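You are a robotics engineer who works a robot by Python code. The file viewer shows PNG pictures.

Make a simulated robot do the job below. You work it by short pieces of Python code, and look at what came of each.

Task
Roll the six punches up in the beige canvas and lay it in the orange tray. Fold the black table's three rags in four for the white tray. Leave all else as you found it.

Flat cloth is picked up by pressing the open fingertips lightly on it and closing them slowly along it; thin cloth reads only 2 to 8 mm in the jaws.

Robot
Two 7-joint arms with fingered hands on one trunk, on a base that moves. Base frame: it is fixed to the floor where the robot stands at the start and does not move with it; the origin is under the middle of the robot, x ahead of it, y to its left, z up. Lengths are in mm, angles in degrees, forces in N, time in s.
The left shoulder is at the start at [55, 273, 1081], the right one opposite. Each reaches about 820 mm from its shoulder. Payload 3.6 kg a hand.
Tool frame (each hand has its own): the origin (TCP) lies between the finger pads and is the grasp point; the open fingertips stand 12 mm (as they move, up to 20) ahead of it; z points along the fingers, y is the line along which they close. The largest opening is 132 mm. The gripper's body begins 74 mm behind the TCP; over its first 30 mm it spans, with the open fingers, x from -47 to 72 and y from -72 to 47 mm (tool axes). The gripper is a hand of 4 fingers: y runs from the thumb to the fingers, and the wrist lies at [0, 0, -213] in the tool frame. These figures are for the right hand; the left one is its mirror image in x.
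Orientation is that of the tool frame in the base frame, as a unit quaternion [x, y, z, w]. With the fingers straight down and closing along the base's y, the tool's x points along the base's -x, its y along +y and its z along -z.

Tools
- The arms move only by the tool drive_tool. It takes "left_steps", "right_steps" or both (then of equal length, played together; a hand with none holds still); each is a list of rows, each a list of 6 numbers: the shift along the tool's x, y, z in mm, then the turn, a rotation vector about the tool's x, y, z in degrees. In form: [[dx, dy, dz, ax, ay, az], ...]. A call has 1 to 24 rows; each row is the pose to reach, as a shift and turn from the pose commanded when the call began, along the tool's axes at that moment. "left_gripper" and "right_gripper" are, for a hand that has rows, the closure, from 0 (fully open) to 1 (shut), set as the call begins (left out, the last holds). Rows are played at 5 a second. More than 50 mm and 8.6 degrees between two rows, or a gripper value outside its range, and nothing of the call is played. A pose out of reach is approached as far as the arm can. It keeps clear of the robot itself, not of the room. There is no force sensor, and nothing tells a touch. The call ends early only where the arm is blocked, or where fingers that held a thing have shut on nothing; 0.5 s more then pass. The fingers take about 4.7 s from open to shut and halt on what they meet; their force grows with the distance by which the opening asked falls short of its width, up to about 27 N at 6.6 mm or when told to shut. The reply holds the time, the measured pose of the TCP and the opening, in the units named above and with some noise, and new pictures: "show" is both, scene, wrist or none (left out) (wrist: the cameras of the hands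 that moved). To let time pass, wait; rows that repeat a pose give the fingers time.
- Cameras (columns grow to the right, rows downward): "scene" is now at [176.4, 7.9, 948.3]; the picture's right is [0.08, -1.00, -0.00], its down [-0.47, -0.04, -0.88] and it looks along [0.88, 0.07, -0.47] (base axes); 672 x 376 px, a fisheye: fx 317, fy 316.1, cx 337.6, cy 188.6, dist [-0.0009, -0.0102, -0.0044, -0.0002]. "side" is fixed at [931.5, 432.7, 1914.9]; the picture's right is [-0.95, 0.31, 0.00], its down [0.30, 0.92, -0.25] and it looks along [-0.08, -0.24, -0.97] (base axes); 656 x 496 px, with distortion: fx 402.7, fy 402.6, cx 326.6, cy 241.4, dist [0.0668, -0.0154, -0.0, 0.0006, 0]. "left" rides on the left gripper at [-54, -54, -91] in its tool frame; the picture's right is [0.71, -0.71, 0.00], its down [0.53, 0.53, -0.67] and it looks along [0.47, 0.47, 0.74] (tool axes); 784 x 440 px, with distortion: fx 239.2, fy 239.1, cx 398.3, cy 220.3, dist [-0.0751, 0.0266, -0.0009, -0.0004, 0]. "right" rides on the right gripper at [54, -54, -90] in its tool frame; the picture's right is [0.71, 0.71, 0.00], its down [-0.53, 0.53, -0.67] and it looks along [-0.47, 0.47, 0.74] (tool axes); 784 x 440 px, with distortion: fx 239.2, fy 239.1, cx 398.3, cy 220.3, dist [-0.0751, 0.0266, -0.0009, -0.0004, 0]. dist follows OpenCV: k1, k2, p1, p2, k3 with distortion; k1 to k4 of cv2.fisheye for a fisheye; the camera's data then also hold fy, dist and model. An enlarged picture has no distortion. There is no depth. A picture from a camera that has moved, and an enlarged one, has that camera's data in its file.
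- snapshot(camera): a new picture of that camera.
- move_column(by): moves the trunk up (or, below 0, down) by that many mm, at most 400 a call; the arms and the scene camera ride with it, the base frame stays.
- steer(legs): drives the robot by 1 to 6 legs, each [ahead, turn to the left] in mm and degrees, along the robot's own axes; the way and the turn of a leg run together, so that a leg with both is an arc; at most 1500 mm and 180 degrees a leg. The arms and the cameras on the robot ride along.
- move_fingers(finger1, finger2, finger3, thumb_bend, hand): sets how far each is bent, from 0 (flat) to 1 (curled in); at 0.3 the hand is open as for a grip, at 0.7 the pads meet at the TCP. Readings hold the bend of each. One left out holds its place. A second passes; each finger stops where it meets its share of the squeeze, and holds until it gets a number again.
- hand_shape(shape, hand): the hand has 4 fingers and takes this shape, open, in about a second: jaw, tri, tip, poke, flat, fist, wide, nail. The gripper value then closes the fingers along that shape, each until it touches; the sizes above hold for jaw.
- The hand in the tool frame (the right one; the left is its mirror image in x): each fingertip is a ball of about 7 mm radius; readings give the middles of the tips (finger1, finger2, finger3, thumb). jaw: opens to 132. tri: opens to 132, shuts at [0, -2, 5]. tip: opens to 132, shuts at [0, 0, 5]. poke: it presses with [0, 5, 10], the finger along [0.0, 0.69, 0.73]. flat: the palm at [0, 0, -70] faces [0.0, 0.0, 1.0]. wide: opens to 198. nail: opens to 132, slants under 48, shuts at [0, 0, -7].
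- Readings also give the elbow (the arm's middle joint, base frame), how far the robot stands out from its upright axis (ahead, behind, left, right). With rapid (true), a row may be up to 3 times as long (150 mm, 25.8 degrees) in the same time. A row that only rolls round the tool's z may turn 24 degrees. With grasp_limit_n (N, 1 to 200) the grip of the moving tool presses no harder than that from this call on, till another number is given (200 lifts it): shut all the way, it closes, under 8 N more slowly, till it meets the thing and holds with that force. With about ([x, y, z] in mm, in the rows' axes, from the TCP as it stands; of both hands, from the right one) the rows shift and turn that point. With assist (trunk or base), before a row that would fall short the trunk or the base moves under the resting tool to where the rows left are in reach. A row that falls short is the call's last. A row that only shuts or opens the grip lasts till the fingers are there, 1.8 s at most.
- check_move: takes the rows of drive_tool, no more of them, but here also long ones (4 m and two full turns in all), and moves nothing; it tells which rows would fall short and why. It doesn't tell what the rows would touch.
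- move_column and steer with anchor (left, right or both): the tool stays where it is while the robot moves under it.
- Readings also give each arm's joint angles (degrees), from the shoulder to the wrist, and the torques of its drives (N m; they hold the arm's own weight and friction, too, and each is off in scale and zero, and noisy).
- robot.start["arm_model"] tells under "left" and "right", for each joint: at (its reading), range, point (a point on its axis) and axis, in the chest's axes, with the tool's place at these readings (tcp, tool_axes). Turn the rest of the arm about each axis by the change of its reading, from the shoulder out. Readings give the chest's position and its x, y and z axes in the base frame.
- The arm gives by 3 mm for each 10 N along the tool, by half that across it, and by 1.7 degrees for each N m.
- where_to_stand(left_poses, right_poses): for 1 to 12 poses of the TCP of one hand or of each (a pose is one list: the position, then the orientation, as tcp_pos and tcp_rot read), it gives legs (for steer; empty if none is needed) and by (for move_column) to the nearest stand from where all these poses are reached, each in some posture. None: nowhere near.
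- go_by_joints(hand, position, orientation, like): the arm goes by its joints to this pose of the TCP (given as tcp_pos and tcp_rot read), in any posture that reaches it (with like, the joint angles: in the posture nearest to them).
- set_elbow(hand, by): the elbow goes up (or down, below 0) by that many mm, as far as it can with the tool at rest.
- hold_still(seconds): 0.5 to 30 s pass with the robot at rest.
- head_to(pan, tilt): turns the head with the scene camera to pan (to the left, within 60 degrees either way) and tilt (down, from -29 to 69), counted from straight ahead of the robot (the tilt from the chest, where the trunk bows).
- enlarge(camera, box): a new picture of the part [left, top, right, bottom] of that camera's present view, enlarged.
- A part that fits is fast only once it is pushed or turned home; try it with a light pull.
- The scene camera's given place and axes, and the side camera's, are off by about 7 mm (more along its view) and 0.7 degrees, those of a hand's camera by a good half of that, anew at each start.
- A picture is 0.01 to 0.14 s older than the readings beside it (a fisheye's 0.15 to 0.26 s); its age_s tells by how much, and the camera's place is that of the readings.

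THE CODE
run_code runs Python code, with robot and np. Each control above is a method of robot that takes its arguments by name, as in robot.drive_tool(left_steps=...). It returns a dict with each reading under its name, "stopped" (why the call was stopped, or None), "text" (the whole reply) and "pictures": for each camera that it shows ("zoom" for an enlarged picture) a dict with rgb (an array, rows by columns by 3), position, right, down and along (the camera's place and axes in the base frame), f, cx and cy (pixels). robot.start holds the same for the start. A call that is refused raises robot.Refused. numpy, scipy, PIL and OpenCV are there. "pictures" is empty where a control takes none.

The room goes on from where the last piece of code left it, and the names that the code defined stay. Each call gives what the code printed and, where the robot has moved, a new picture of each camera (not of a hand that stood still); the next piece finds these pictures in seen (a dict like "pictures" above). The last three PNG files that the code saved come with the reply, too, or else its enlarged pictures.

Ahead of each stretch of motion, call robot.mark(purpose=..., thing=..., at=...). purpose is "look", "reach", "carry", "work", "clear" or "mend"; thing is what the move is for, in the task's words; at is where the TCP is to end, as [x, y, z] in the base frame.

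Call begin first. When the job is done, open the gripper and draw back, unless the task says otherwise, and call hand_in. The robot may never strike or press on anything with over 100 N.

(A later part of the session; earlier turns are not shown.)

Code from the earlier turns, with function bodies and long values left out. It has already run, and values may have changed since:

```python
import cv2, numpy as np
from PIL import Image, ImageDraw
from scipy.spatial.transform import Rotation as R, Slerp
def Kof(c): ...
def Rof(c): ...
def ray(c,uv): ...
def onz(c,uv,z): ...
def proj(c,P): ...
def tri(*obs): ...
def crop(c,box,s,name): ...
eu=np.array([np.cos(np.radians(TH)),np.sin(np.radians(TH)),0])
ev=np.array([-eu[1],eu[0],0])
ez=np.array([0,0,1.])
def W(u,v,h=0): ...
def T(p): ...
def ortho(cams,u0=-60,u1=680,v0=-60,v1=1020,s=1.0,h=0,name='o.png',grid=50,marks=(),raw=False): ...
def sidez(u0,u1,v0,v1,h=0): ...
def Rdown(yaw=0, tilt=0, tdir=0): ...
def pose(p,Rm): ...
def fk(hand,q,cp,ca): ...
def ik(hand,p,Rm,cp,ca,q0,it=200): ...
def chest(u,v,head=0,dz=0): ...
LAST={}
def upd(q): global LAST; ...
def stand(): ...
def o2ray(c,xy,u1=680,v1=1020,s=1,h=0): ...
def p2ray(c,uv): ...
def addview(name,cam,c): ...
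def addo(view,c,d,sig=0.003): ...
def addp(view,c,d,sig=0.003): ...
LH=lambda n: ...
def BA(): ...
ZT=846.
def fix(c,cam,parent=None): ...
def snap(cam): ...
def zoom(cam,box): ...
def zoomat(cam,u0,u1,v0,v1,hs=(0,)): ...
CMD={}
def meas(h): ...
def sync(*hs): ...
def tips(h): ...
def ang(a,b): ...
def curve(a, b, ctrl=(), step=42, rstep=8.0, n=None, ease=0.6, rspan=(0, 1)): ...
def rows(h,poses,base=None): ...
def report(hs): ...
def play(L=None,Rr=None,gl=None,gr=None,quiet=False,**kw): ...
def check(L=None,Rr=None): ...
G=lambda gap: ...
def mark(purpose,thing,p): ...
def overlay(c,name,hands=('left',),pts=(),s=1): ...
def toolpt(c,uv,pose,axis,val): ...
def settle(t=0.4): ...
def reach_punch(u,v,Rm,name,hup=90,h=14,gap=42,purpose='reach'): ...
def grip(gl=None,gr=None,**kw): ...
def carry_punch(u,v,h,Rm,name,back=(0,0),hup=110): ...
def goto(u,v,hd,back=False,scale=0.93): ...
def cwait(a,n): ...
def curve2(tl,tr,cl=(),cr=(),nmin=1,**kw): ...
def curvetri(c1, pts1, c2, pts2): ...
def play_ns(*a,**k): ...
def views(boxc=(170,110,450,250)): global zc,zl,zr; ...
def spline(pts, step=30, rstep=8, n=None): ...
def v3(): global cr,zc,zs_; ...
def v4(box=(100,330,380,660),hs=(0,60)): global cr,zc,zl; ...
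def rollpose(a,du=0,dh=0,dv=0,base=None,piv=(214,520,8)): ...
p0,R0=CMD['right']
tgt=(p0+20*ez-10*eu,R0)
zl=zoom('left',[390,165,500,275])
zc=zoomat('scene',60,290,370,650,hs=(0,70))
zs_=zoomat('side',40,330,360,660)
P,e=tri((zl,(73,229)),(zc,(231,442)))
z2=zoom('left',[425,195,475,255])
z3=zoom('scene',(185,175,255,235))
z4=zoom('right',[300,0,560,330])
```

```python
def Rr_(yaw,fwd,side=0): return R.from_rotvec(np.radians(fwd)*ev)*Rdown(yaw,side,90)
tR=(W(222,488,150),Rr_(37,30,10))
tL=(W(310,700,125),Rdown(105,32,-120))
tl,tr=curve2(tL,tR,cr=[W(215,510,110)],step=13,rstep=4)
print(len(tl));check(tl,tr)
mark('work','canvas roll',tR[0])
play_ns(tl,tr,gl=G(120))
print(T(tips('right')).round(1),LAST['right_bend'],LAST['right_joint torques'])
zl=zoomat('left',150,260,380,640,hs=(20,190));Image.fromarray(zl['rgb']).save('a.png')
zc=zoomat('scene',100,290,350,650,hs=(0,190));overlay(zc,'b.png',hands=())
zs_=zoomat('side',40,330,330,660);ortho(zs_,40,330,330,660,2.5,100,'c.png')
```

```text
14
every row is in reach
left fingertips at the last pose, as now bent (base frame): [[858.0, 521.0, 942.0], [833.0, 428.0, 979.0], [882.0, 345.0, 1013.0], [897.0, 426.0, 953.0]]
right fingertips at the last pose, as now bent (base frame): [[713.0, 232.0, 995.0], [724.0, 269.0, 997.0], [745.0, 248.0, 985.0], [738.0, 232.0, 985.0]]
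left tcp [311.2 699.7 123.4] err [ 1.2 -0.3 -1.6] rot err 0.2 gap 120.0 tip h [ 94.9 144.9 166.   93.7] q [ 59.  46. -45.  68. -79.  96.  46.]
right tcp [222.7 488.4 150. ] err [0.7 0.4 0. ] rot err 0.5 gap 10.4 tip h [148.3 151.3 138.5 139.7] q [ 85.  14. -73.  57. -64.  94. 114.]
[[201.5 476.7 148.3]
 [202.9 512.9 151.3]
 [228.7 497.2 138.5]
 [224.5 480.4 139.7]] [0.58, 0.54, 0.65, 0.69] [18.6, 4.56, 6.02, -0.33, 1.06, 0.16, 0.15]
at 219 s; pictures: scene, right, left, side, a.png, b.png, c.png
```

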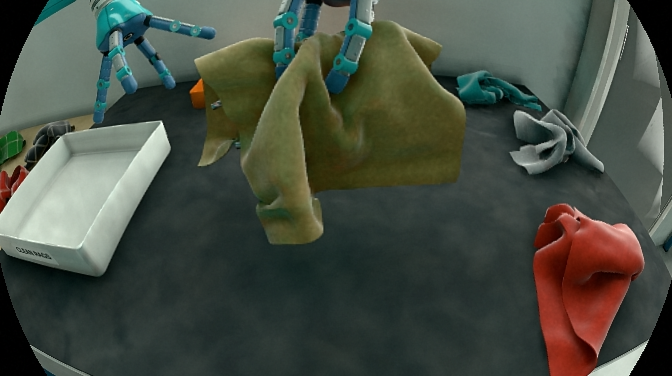

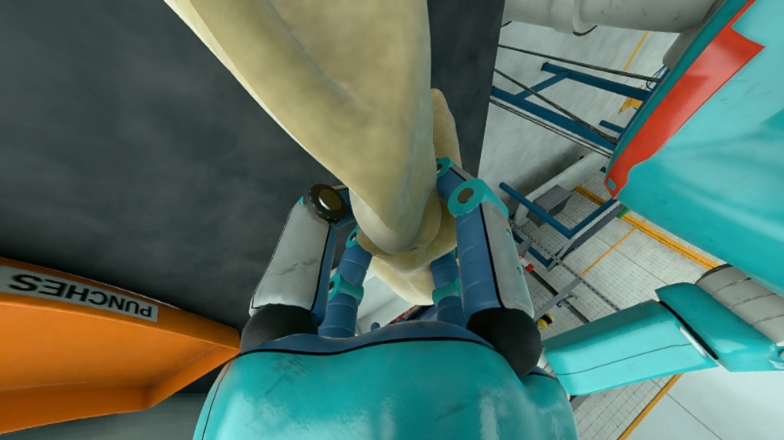

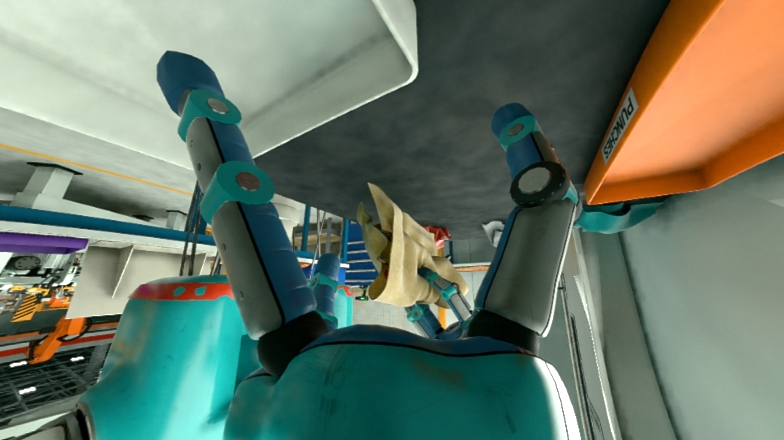

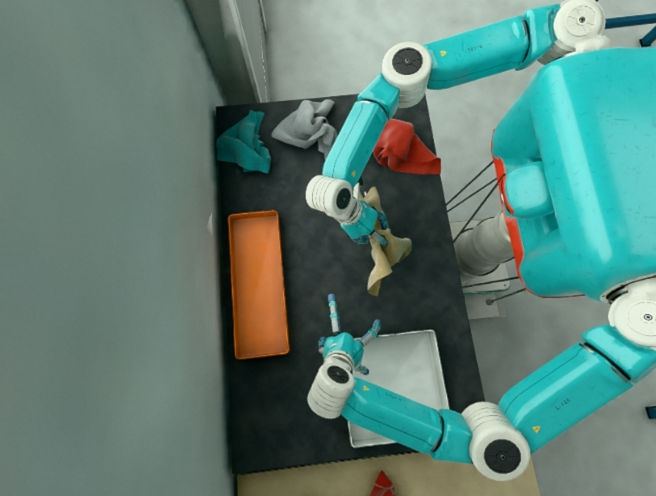

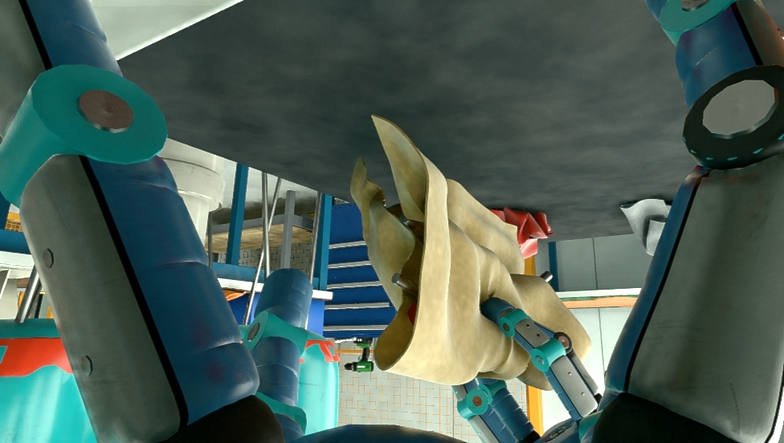

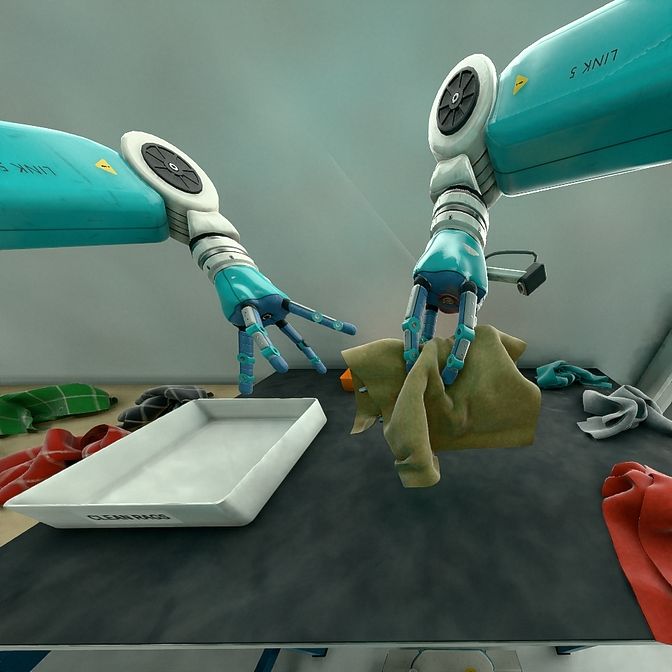

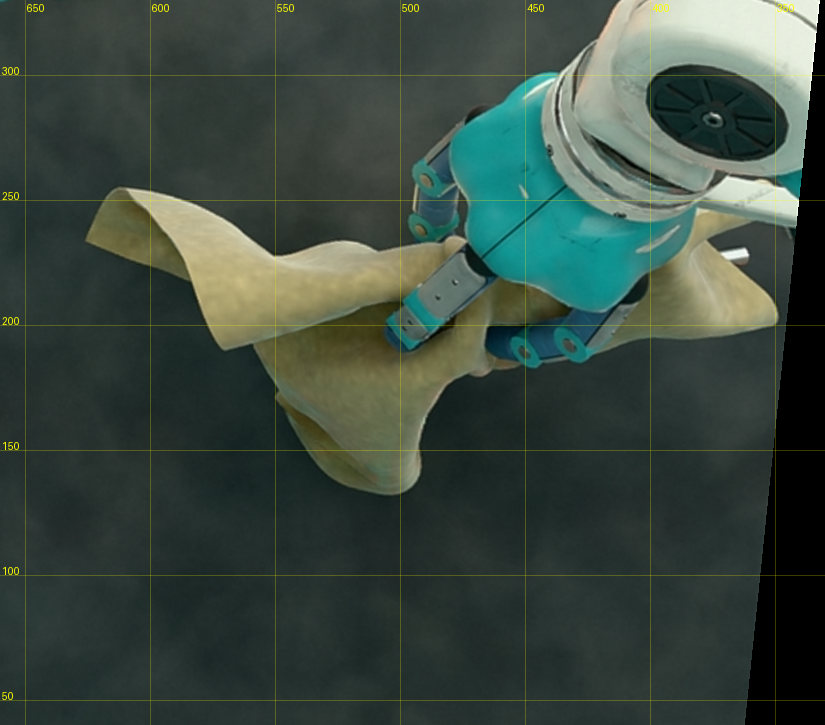

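```python
zl=zoom('left',[330,170,500,330]);Image.fromarray(np.clip(255*(zl['rgb'][::-1,::-1]/255.)**0.8,0,255).astype(np.uint8)).save('a.png')
zc=zoom('scene',(185,5,475,255));Image.fromarray(np.clip(255*(zc['rgb']/255.)**0.7,0,255).astype(np.uint8)).save('b.png')
zs_=zoom('side',(320,170,430,305));Image.fromarray(zs_['rgb']).save('c.png')
print(zl['rgb'].shape,zc['rgb'].shape,zs_['rgb'].shape)
```

```text
(443, 784, 3) (672, 672, 3) (502, 656, 3)
at 219 s; pictures: a.png, b.png, c.png
```

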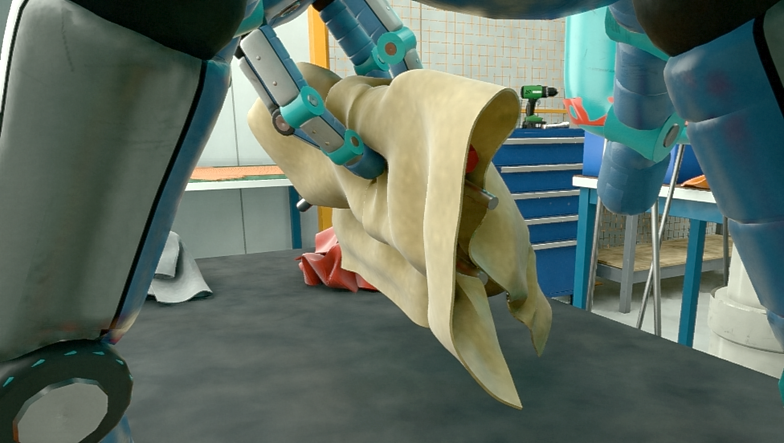

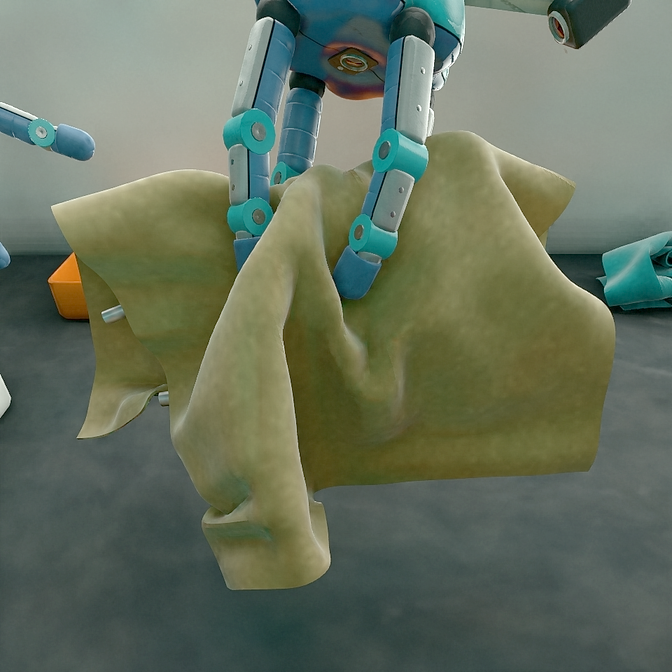

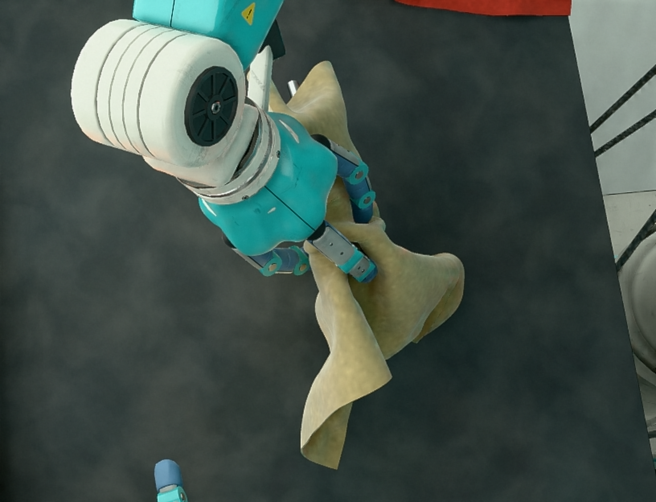

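```python
f=lambda x,y:(783-x,442-y)
for n,a,b in [('tail low',f(540,357),(232,589)),('pocket left',f(520,407),(78,438)),('pin upper',f(493,202),(105,316)),('pin lower',f(483,275),(160,400)),('loop left',f(515,90),(52,208))]:
    P,e=tri((zl,a),(zc,b));print(n,T(P),e)
P,e=tri((zl,f(301,206)),(zs_,(291,82)));print('pin right',T(P),e)
P,e=tri((zc,(612,320)),(zs_,(328,62)));print('right edge',T(P),e)
for px in [(588,471),(450,480),(320,488)]:
    d=ray(zc,px)[0];p=zc['position'];
    for uu in(185,200): t=(uu-T(p)[0])/(d@eu);print(px,T(p+t*d))
for px in [f(425,327),f(345,268)]:
    d=ray(zl,px)[0];p=zl['position'];t=(215-T(p)[0])/(d@eu);print('sling',T(p+t*d))
```

```text
tail low [140.6 524.6  27.2] [0.7, 0.7]
pocket left [223.2 614.9  50.9] [1.3, 1.3]
pin upper [212.1 576.3 126. ] [1.2, 1.2]
pin lower [203.  557.9  89.3] [2.0, 2.0]
loop left [208.2 582.8 170.9] [0.4, 0.4]
pin right [228.  363.3 102.3] [1.3, 1.3]
right edge [206.1 359.4 125.1] [0.5, 0.5]
(588, 471) [185.  357.8  58.1]
(588, 471) [200.  349.9  45.1]
(450, 480) [185.  423.1  52.7]
(450, 480) [200.  419.9  39.3]
(320, 488) [185.  486.1  47.9]
(320, 488) [200.  487.2  34.2]
sling [215.  520.1  56.4]
sling [215.  411.4  66.5]
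at 219 s; pictures: none, as the robot has not moved
```

```python
wp=[CMD['right'],(W(160,492,146),Rr_(34,26,10)),(W(150,494,110),Rr_(33,22,10)),(W(172,495,66),Rr_(33,20,10)),(W(208,495,36),Rr_(33,20,8))]
tr=spline(wp,step=15,rstep=4)
tl=curve(CMD['left'],(W(110,660,140),Rdown(90)),ctrl=[W(200,720,150)],n=len(tr))
print(len(tr));check(tl,tr)
mark('mend','canvas roll',wp[-1][0])
play_ns(tl,tr,gl=G(56))
print(T(tips('right')).round(1),LAST['right_bend'],LAST['right_joint torques'])
v4((20,290,340,650))
```

```text
16
every row is in reach
left fingertips at the last pose, as now bent (base frame): [[683.0, 525.0, 994.0], [597.0, 445.0, 980.0], [643.0, 338.0, 993.0], [729.0, 417.0, 980.0]]
right fingertips at the last pose, as now bent (base frame): [[702.0, 244.0, 877.0], [713.0, 279.0, 879.0], [735.0, 256.0, 872.0], [727.0, 240.0, 872.0]]
left tcp [110.9 659.1 139.1] err [ 0.9 -0.9 -0.9] rot err 0.3 gap 56.4 tip h [147.6 133.9 146.1 134.4] q [ 58.  55. -54. 136. -98. 100.  89.]
right tcp [208.4 495.4  35.7] err [ 0.4  0.4 -0.3] rot err 0.2 gap 9.6 tip h [31.1 32.2 26.5 25.7] q [ 78.  12. -82.  64. -76.  78. 120.]
[[187.2 484.6  31.1]
 [190.1 520.8  32.2]
 [215.1 503.6  26.5]
 [211.  488.3  25.7]] [0.59, 0.54, 0.65, 0.7] [16.24, 4.04, 5.27, 0.22, 0.44, -0.16, 0.22]
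at 222 s; pictures: scene, right, left, side, a.png, b.png, c.png
```

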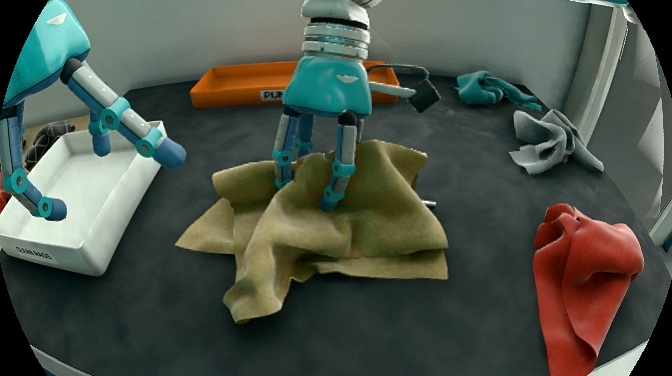

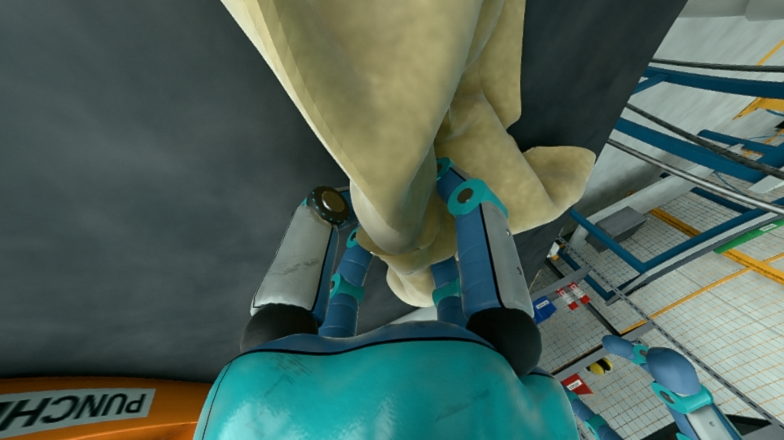

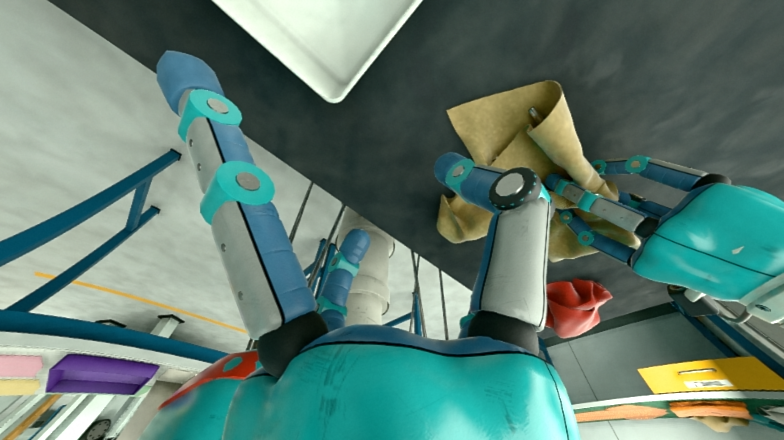

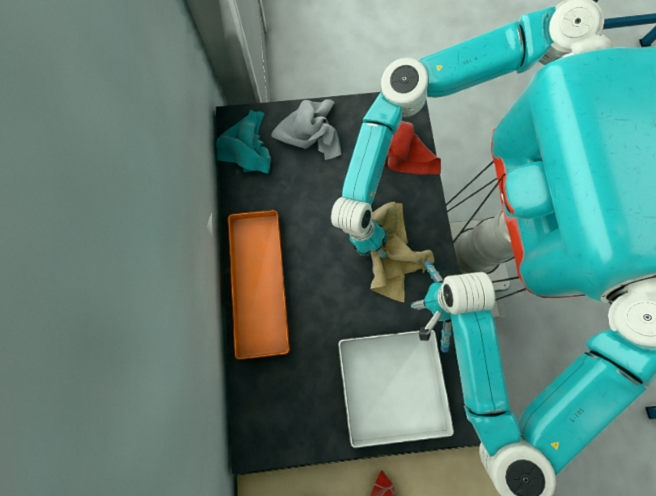

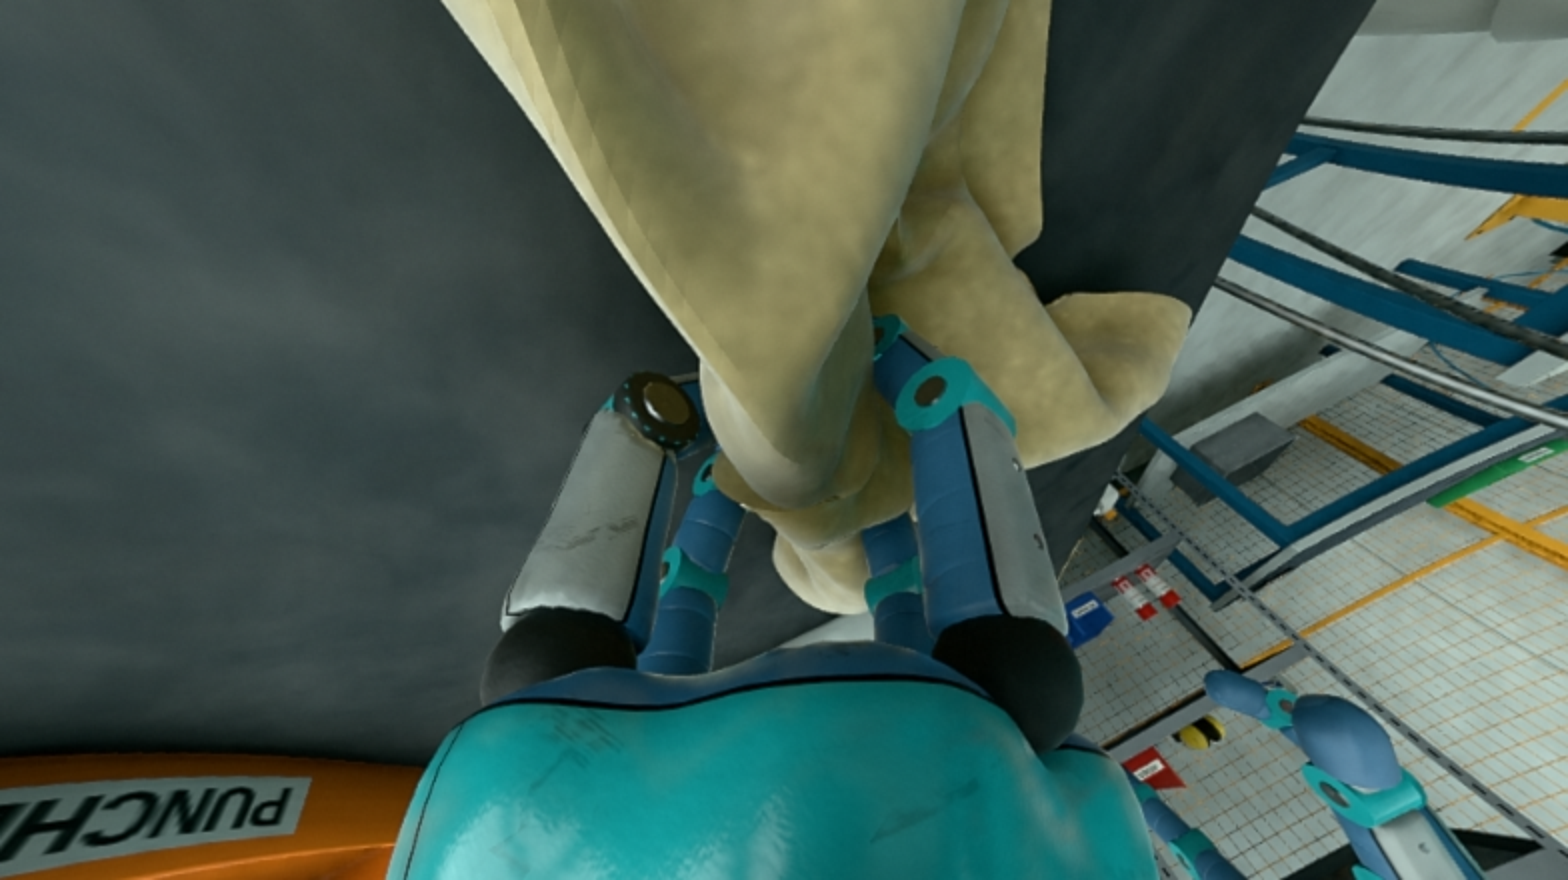

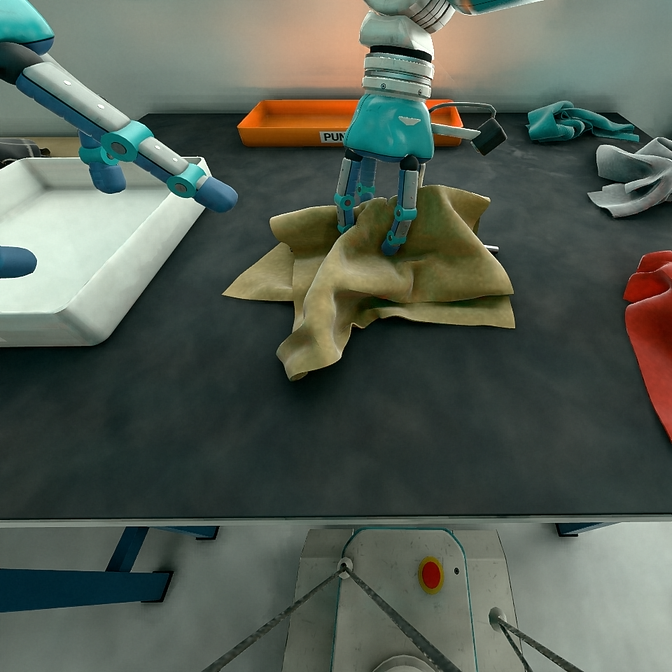

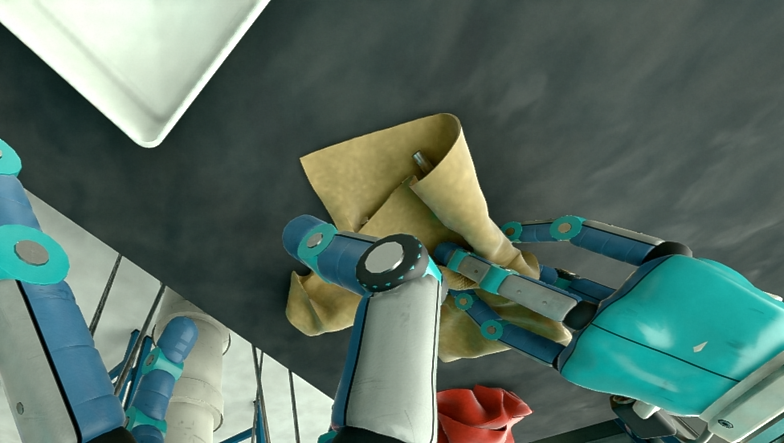

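```python
p0,R0=CMD['right']
tr=[(p0,R0)]*3+[(p0+3*ez,R0)]
pA=tr[-1]
tg=(W(130,330,140),Rdown(90))
t2=curve(pA,tg,ctrl=[W(235,490,130),W(190,420,150)],step=36)
check(Rr=t2)
mark('clear','beige canvas',tg[0])
play_ns(Rr=tr,gr=G(66))
play_ns(Rr=t2)
upd(robot.hand_shape(shape='tip',hand='right'))
def top(box=(20,330,320,680),h=8,s=2.6,name='c.png'):
    global zs_
    zs_=zoomat('side',*box);ortho(zs_,*box,s,h,name)
zc=zoomat('scene',60,270,350,630,hs=(0,40));overlay(zc,'b.png',hands=())
cr=snap('right');overlay(cr,'a.png',hands=(),s=2)
top()
```

```text
every row is in reach
right fingertips at the last pose, as now bent (base frame): [[610.0, 83.0, 976.0], [587.0, 110.0, 973.0], [617.0, 116.0, 978.0], [626.0, 102.0, 979.0]]
right tcp [208.5 495.6  38.8] err [ 0.5  0.6 -0.2] rot err 0.1 gap 64.0 tip h [42.9 46.3 25.6 21.4] q [ 79.  12. -82.  64. -76.  78. 120.]
right tcp [130.5 330.4 140.4] err [0.5 0.4 0.4] rot err 0.2 gap 65.6 tip h [135.5 135.8 135.4 134.9] q [ 84.  49. -81. 126. -92.  81.  94.]
at 227 s; pictures: scene, right, side, b.png, a.png, c.png
```

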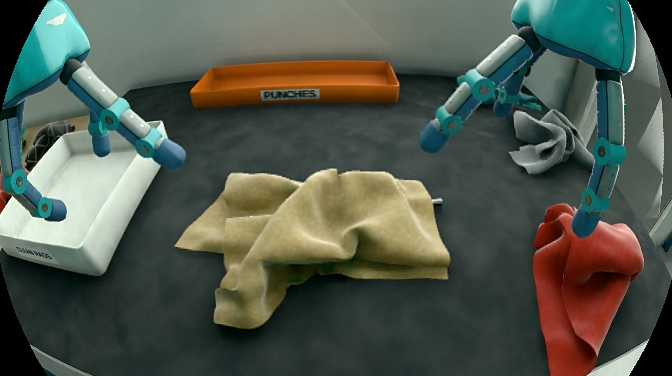

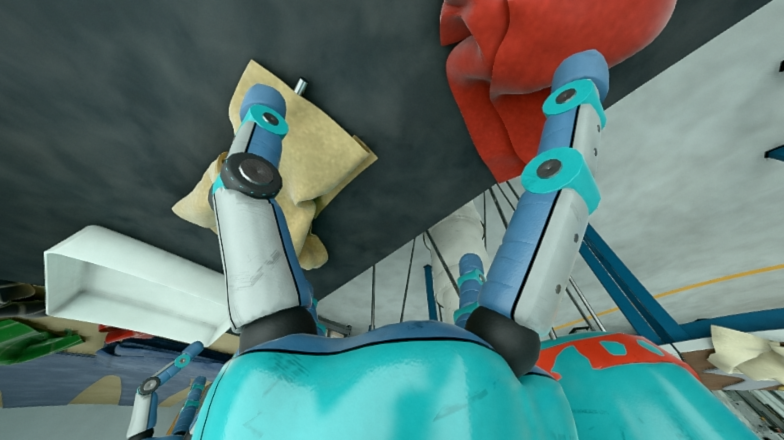

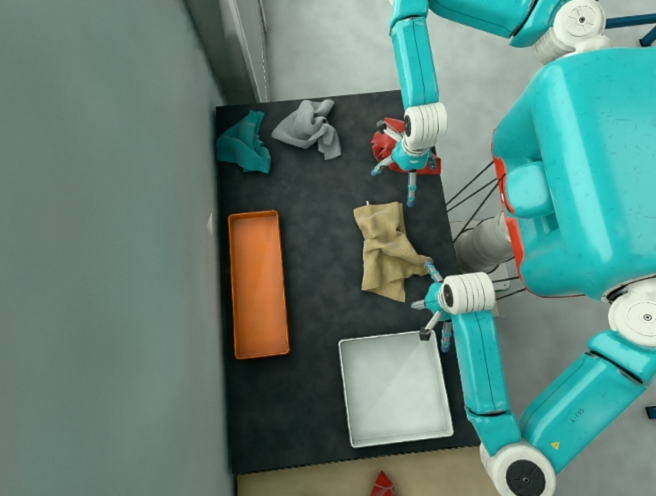

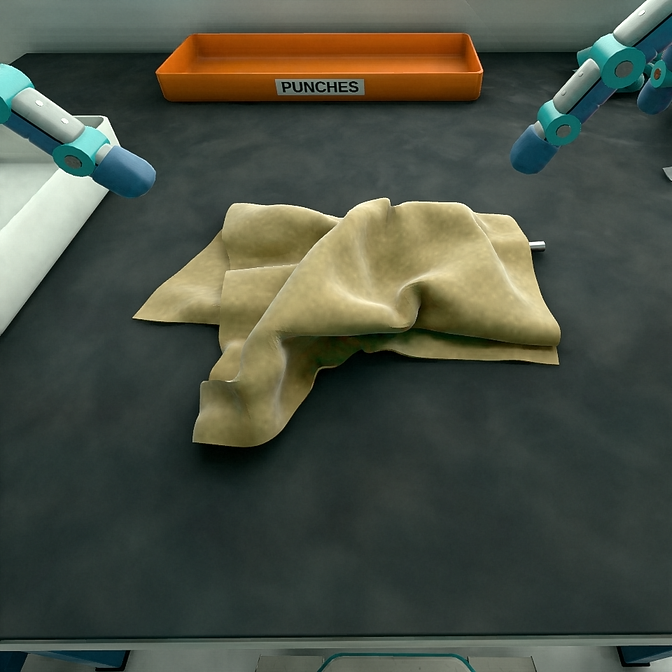

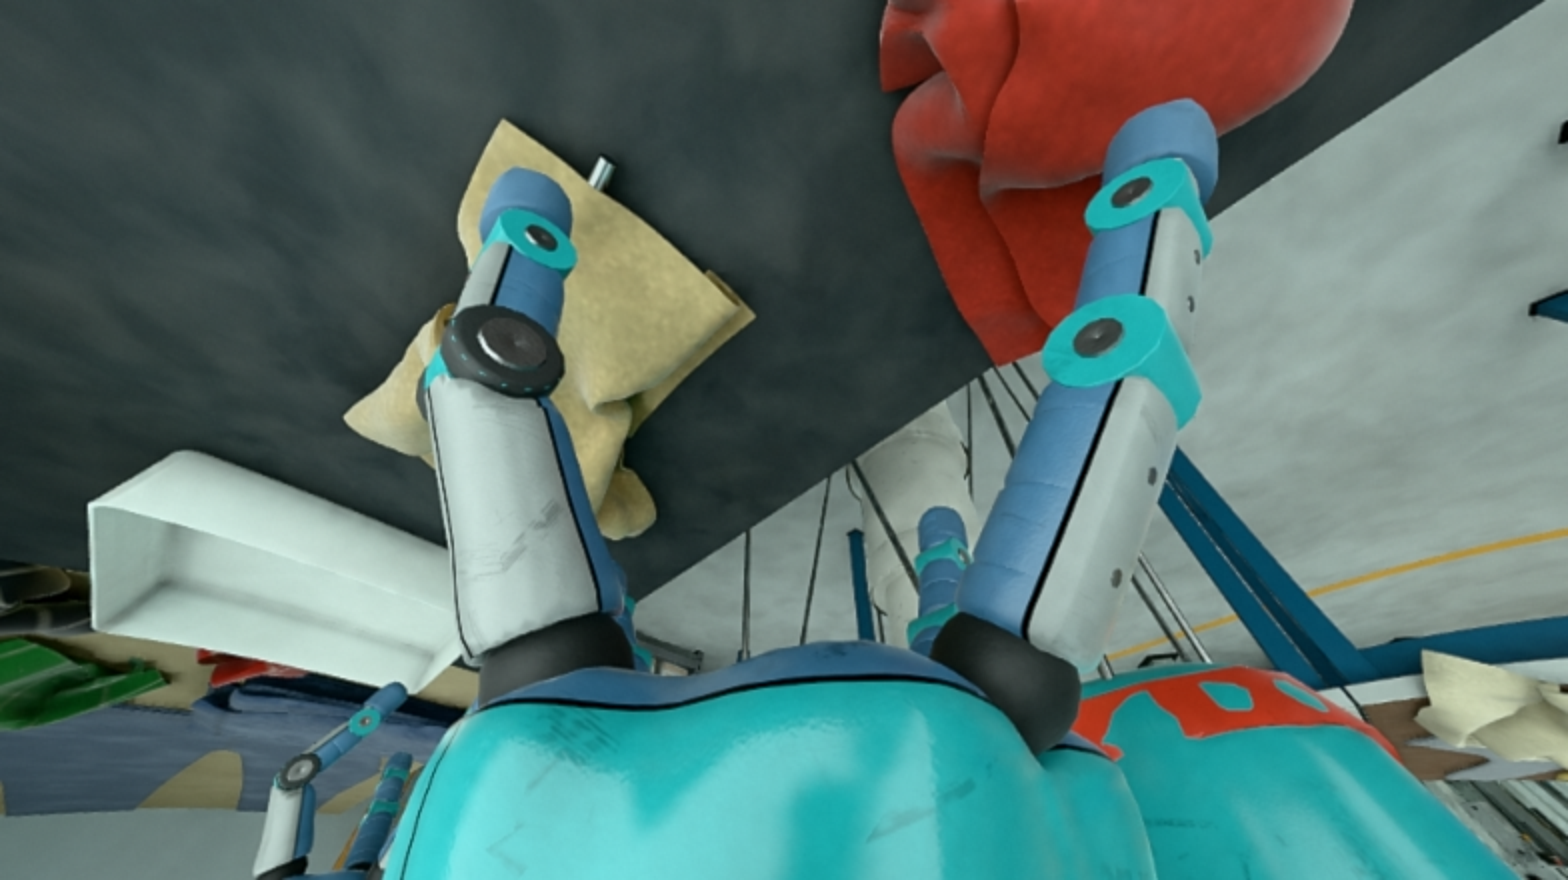

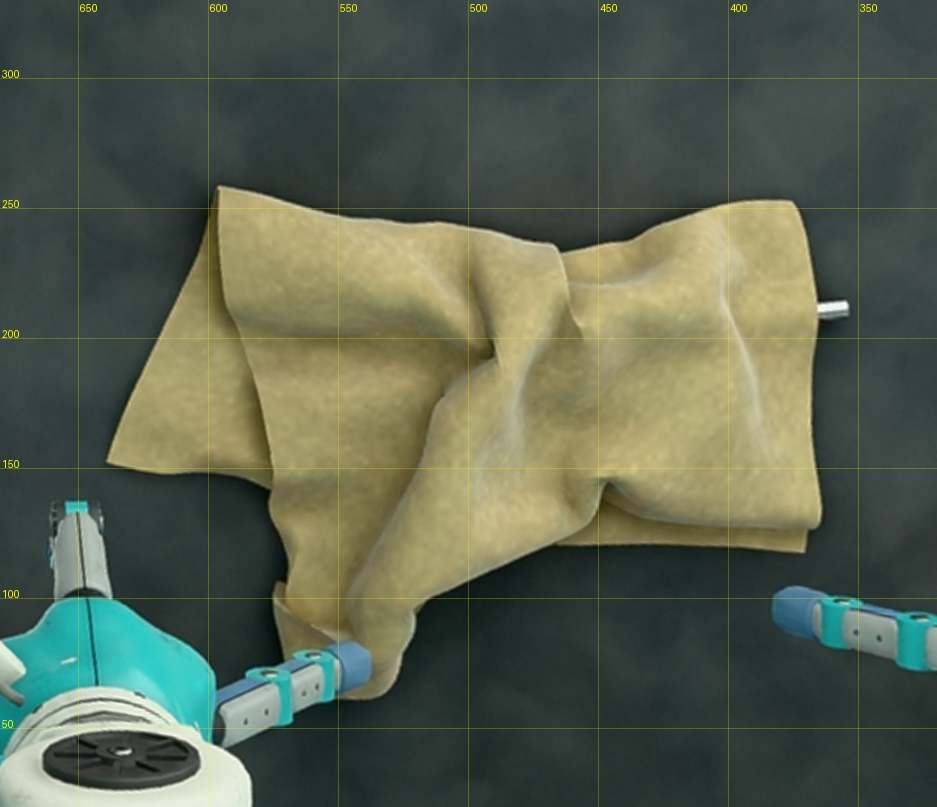

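```python
zc=zoomat('scene',50,140,500,600,hs=(0,30));Image.fromarray(zc['rgb']).save('a.png')
zl=zoomat('left',50,140,500,600,hs=(0,30));Image.fromarray(zl['rgb']).save('b.png')
zr=zoomat('right',100,170,355,470,hs=(0,30));Image.fromarray(zr['rgb']).save('c.png')
```

```text
at 227 s; pictures: a.png, b.png, c.png
```

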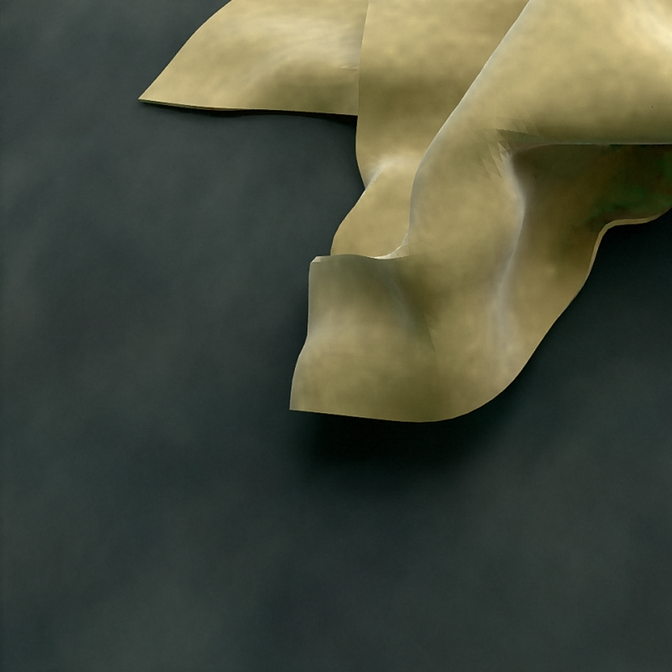

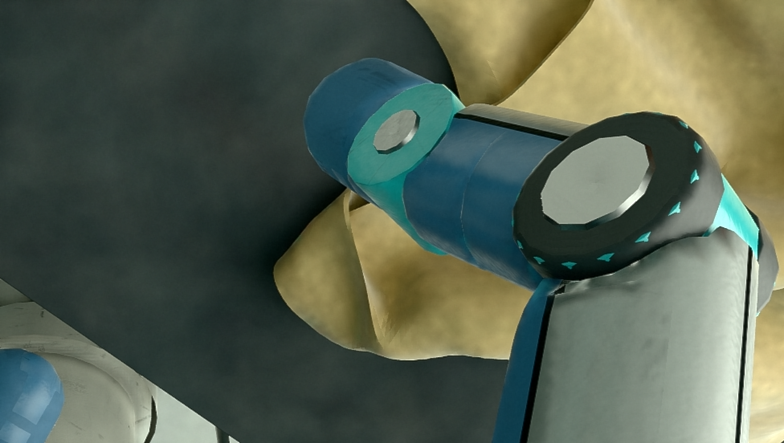

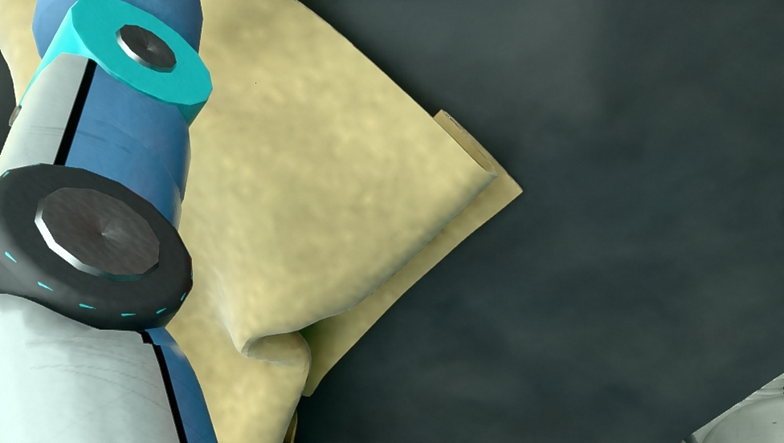

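```python
for n,a,b in [('corner L',(290,410),(274,272)),('ridge L',(313,260),(348,190))]:
    P,e=tri((zc,a),(zl,b));print(n,T(P),e)
zc2=zoomat('scene',100,170,355,470,hs=(0,30));Image.fromarray(zc2['rgb']).save('a.png')
for px in [(440,421),(500,395),(410,257)]:
    print(px,[T(onz(zc,px,ZT+h)).round(0) for h in (5,20,30)])
for px in [(522,191),(495,175),(440,110),(305,397),(245,352)]:
    print(px,[T(onz(zr,px,ZT+h)).round(0) for h in (5,15)])
ortho(zr,90,260,340,480,4,6,'b.png',grid=20)
```

```text
corner L [ 65.7 566.4  15.6] [0.3, 0.3]
ridge L [ 99.3 572.8  12.5] [0.1, 0.1]
(440, 421) [array([ 68., 539.,   5.]), array([ 62., 535.,  20.]), array([ 58., 532.,  30.])]
(500, 395) [array([ 73., 528.,   5.]), array([ 67., 524.,  20.]), array([ 62., 522.,  30.])]
(410, 257) [array([104., 554.,   5.]), array([ 96., 549.,  20.]), array([ 90., 545.,  30.])]
(522, 191) [array([117., 374.,   5.]), array([121., 369.,  15.])]
(495, 175) [array([127., 375.,   5.]), array([129., 371.,  15.])]
(440, 110) [array([151., 371.,   5.]), array([153., 367.,  15.])]
(305, 397) [array([119., 495.,   5.]), array([122., 485.,  15.])]
(245, 352) [array([146., 491.,   5.]), array([148., 482.,  15.])]
at 227 s; pictures: a.png, b.png
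```

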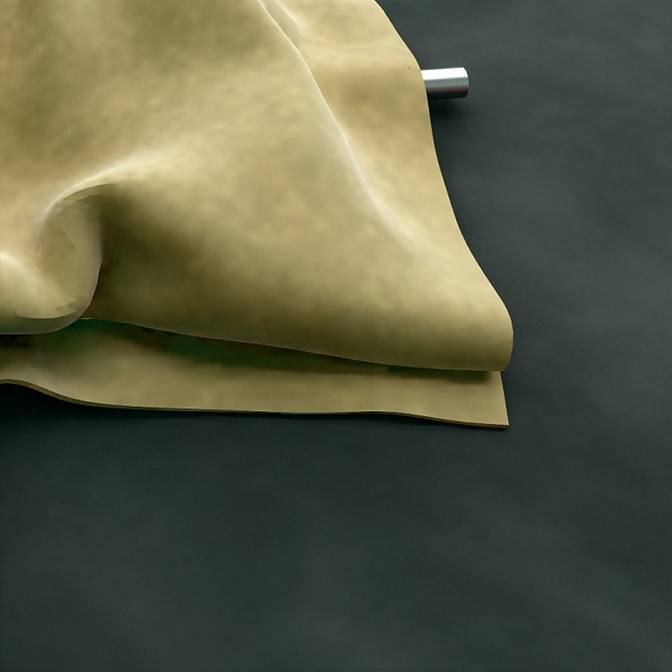

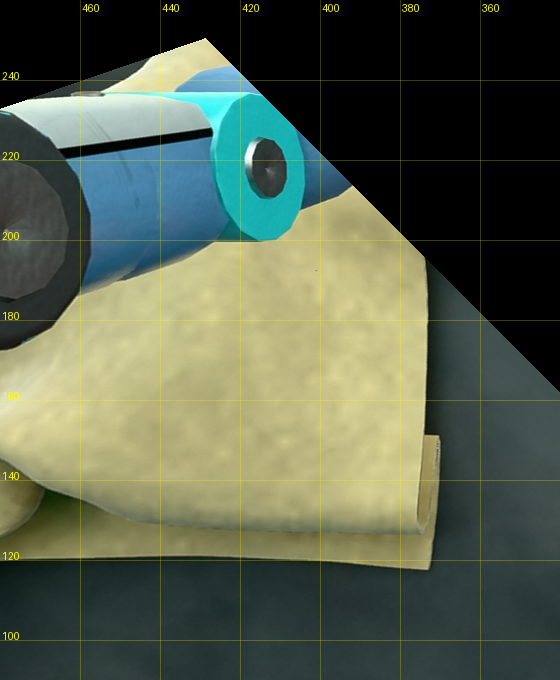

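```python
R90=Rdown(90)
tL=(W(66,551,42),R90);tR=(W(130,391,42),R90)
tl,tr=curve2(tL,tR,cl=[W(68,560,110)],cr=[W(130,388,110)],nmin=15)
check(tl,tr)
mark('reach','beige canvas corners',tL[0])
play_ns(tl,tr,gl=G(32),gr=G(32))
def v5(box=None):
    global zl,zr,zc
    zl=zoom('left',[280,110,520,290]);overlay(zl,'a.png',hands=('left',))
    zr=zoom('right',[280,110,520,290]);overlay(zr,'b.png',hands=('right',))
    if box: zc=zoomat('scene',*box,hs=(0,50));overlay(zc,'c.png',hands=('left','right'))
v5((40,260,340,640))
```

```text
every row is in reach
left fingertips at the last pose, as now bent (base frame): [[617.0, 427.0, 896.0], [564.0, 340.0, 882.0], [579.0, 243.0, 893.0], [632.0, 326.0, 882.0]]
right fingertips at the last pose, as now bent (base frame): [[609.0, 76.0, 893.0], [557.0, 179.0, 882.0], [647.0, 255.0, 895.0], [699.0, 149.0, 883.0]]
left tcp [ 66.9 550.4  41.7] err [ 0.9 -0.6 -0.3] rot err 0.3 gap 32.8 tip h [48.4 36.8 50.7 37. ] q [  58.   32.  -75.  128. -118.   96.  104.]
right tcp [130.2 391.8  42.5] err [0.2 0.8 0.5] rot err 0.2 gap 32.4 tip h [51.  37.7 48.2 38.2] q [  77.   32.  -88.  114. -105.   76.   98.]
at 232 s; pictures: scene, right, left, side, a.png, b.png, c.png
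```

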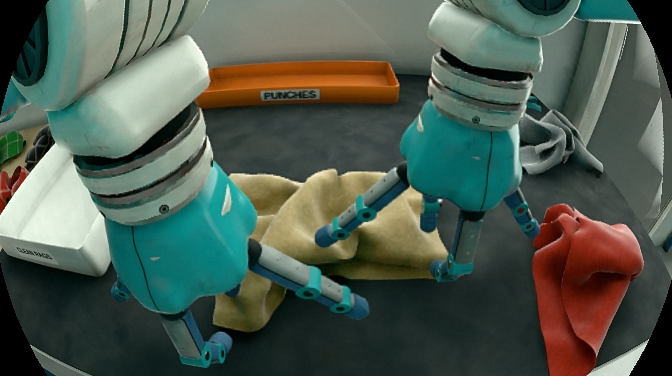

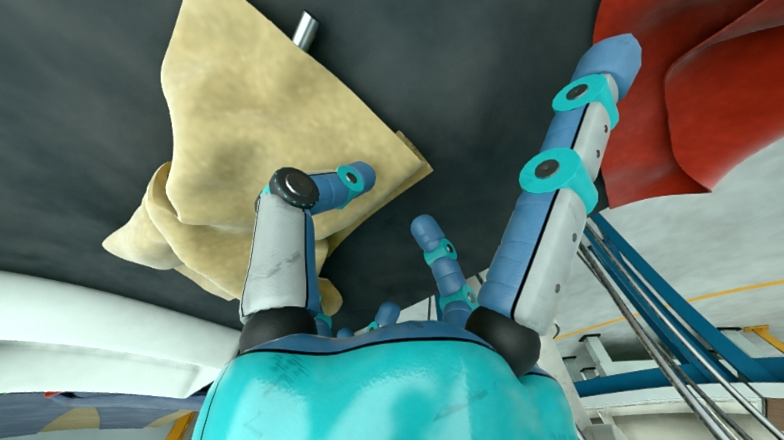

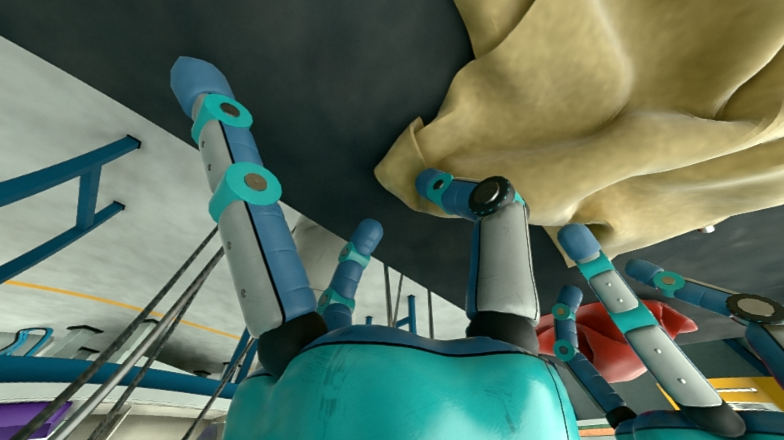

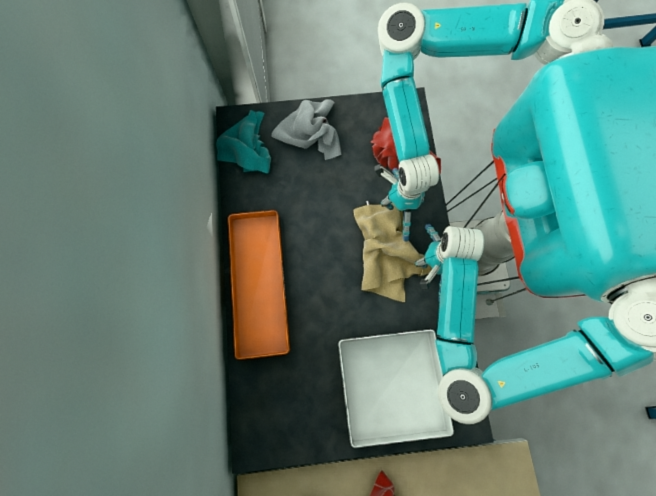

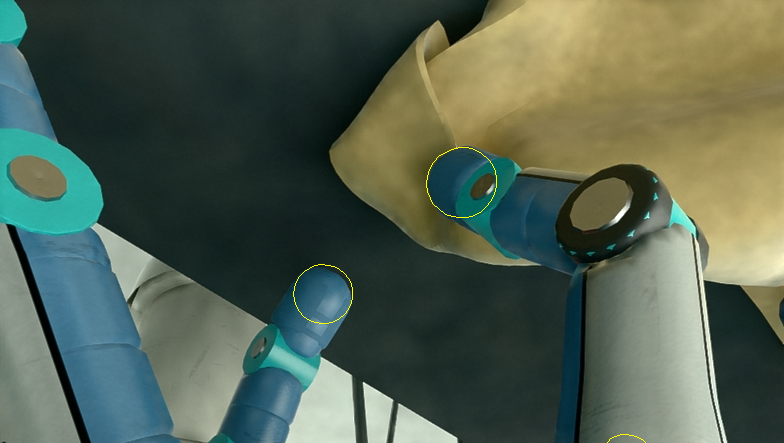

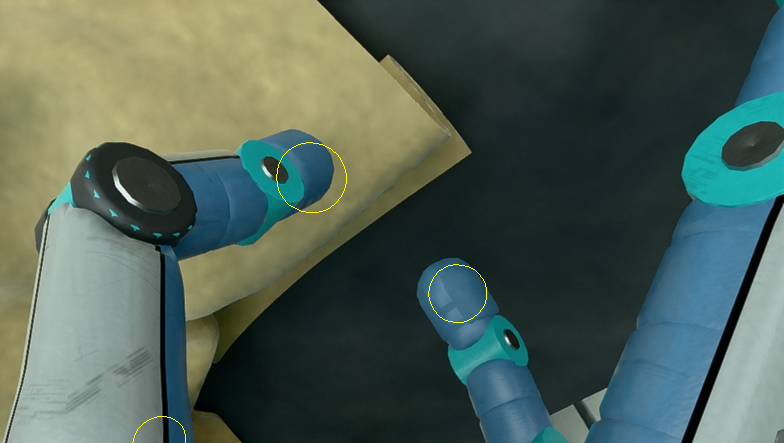

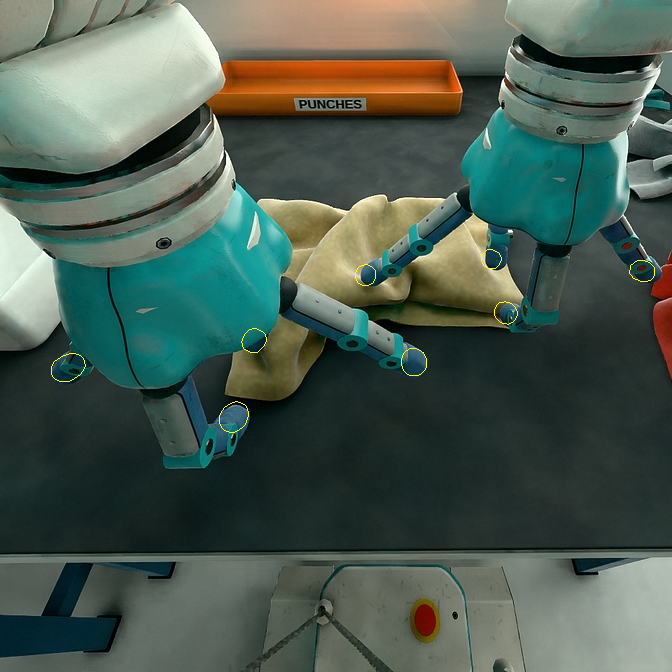

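```python
tl,tr=curve2((W(67,551,15.5),R90),(W(130,390,13.5),R90),nmin=5)
play_ns(tl,tr)
tl,tr=curve2((W(73,551,16),R90),(W(136,390,14),R90),nmin=5)
play_ns(tl+[tl[-1]]*4,tr+[tr[-1]]*4,gl=1,gr=1)
tl,tr=curve2((W(78,556,48),R90),(W(138,386,48),R90),nmin=6)
mark('work','beige canvas',W(78,556,48))
play_ns(tl,tr)
v5((40,260,340,640))
```

```text
left tcp [ 68.  550.9  17.4] err [ 1.  -0.1  1.9] rot err 0.4 gap 33.2 tip h [24.3 12.4 26.2 13.6] q [  55.   32.  -77.  125. -121.   94.  102.]
right tcp [130.3 391.   16.4] err [0.3 1.  2.9] rot err 0.3 gap 32.4 tip h [24.7 11.5 22.3 11.4] q [  75.   31.  -90.  112. -109.   75.   98.]
left tcp [ 72.2 550.6  17.7] err [-0.8 -0.4  1.7] rot err 0.4 gap 6.8 tip h [23.4 13.1 24.9 14.5] q [  56.   32.  -77.  124. -120.   94.  101.]
right tcp [134.5 390.2  16.9] err [-1.5  0.2  2.9] rot err 0.5 gap 7.2 tip h [23.6 12.  23.6 14.8] q [  75.   31.  -90.  111. -107.   75.   96.]
STOPPED: stopped in row 6 (left hand): the held thing left the tool; the commanded pose is now the measured one
left tcp [ 78.3 555.9  45.9] err [ 0.3 -0.1 -2.1] rot err 0.3 gap 0.0 tip h [53.6 38.8 56.7 39.1] q [  58.   33.  -73.  127. -116.   96.  102.]
right tcp [138.7 386.3  46.5] err [ 0.7  0.3 -1.5] rot err 0.2 gap 7.6 tip h [42.2 41.8 42.5 45.4] q [  78.   34.  -88.  114. -104.   76.   96.]
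t: 237.0
left_tcp_pos: [610.2, 335.8, 891.9]
left_tcp_rot: [-0.631, 0.776, 0.0, -0.002]
left_finger_gap: 0.0
left_shape: tip
left_bend: [0.05, 0.7, 0.06, 0.7]
left_fingertips: [[-95.9, 0.1, -8.0], [-0.6, 1.6, 7.1], [95.8, 0.2, -10.5], [0.2, -9.1, 6.8]]
left_joint angles: [58.1, 33.3, -73.3, 126.9, -116.0, 96.0, 101.6]
left_joint torques: [13.92, 3.7, 5.79, 1.96, -0.09, 0.1, 0.18]
left_elbow: [700.0, 610.9, 1088.1]
right_tcp_pos: [634.4, 157.4, 892.5]
right_tcp_rot: [-0.631, 0.776, 0.0, -0.001]
right_finger_gap: 7.6
right_shape: tip
right_bend: [0.27, 0.73, 0.28, 0.65]
right_fingertips: [[76.0,
stopped: stopped in row 6 (left hand): the held thing left the tool; the commanded pose is now the measured one
at 237 s; pictures: scene, right, left, side, a.png, b.png, c.png
```

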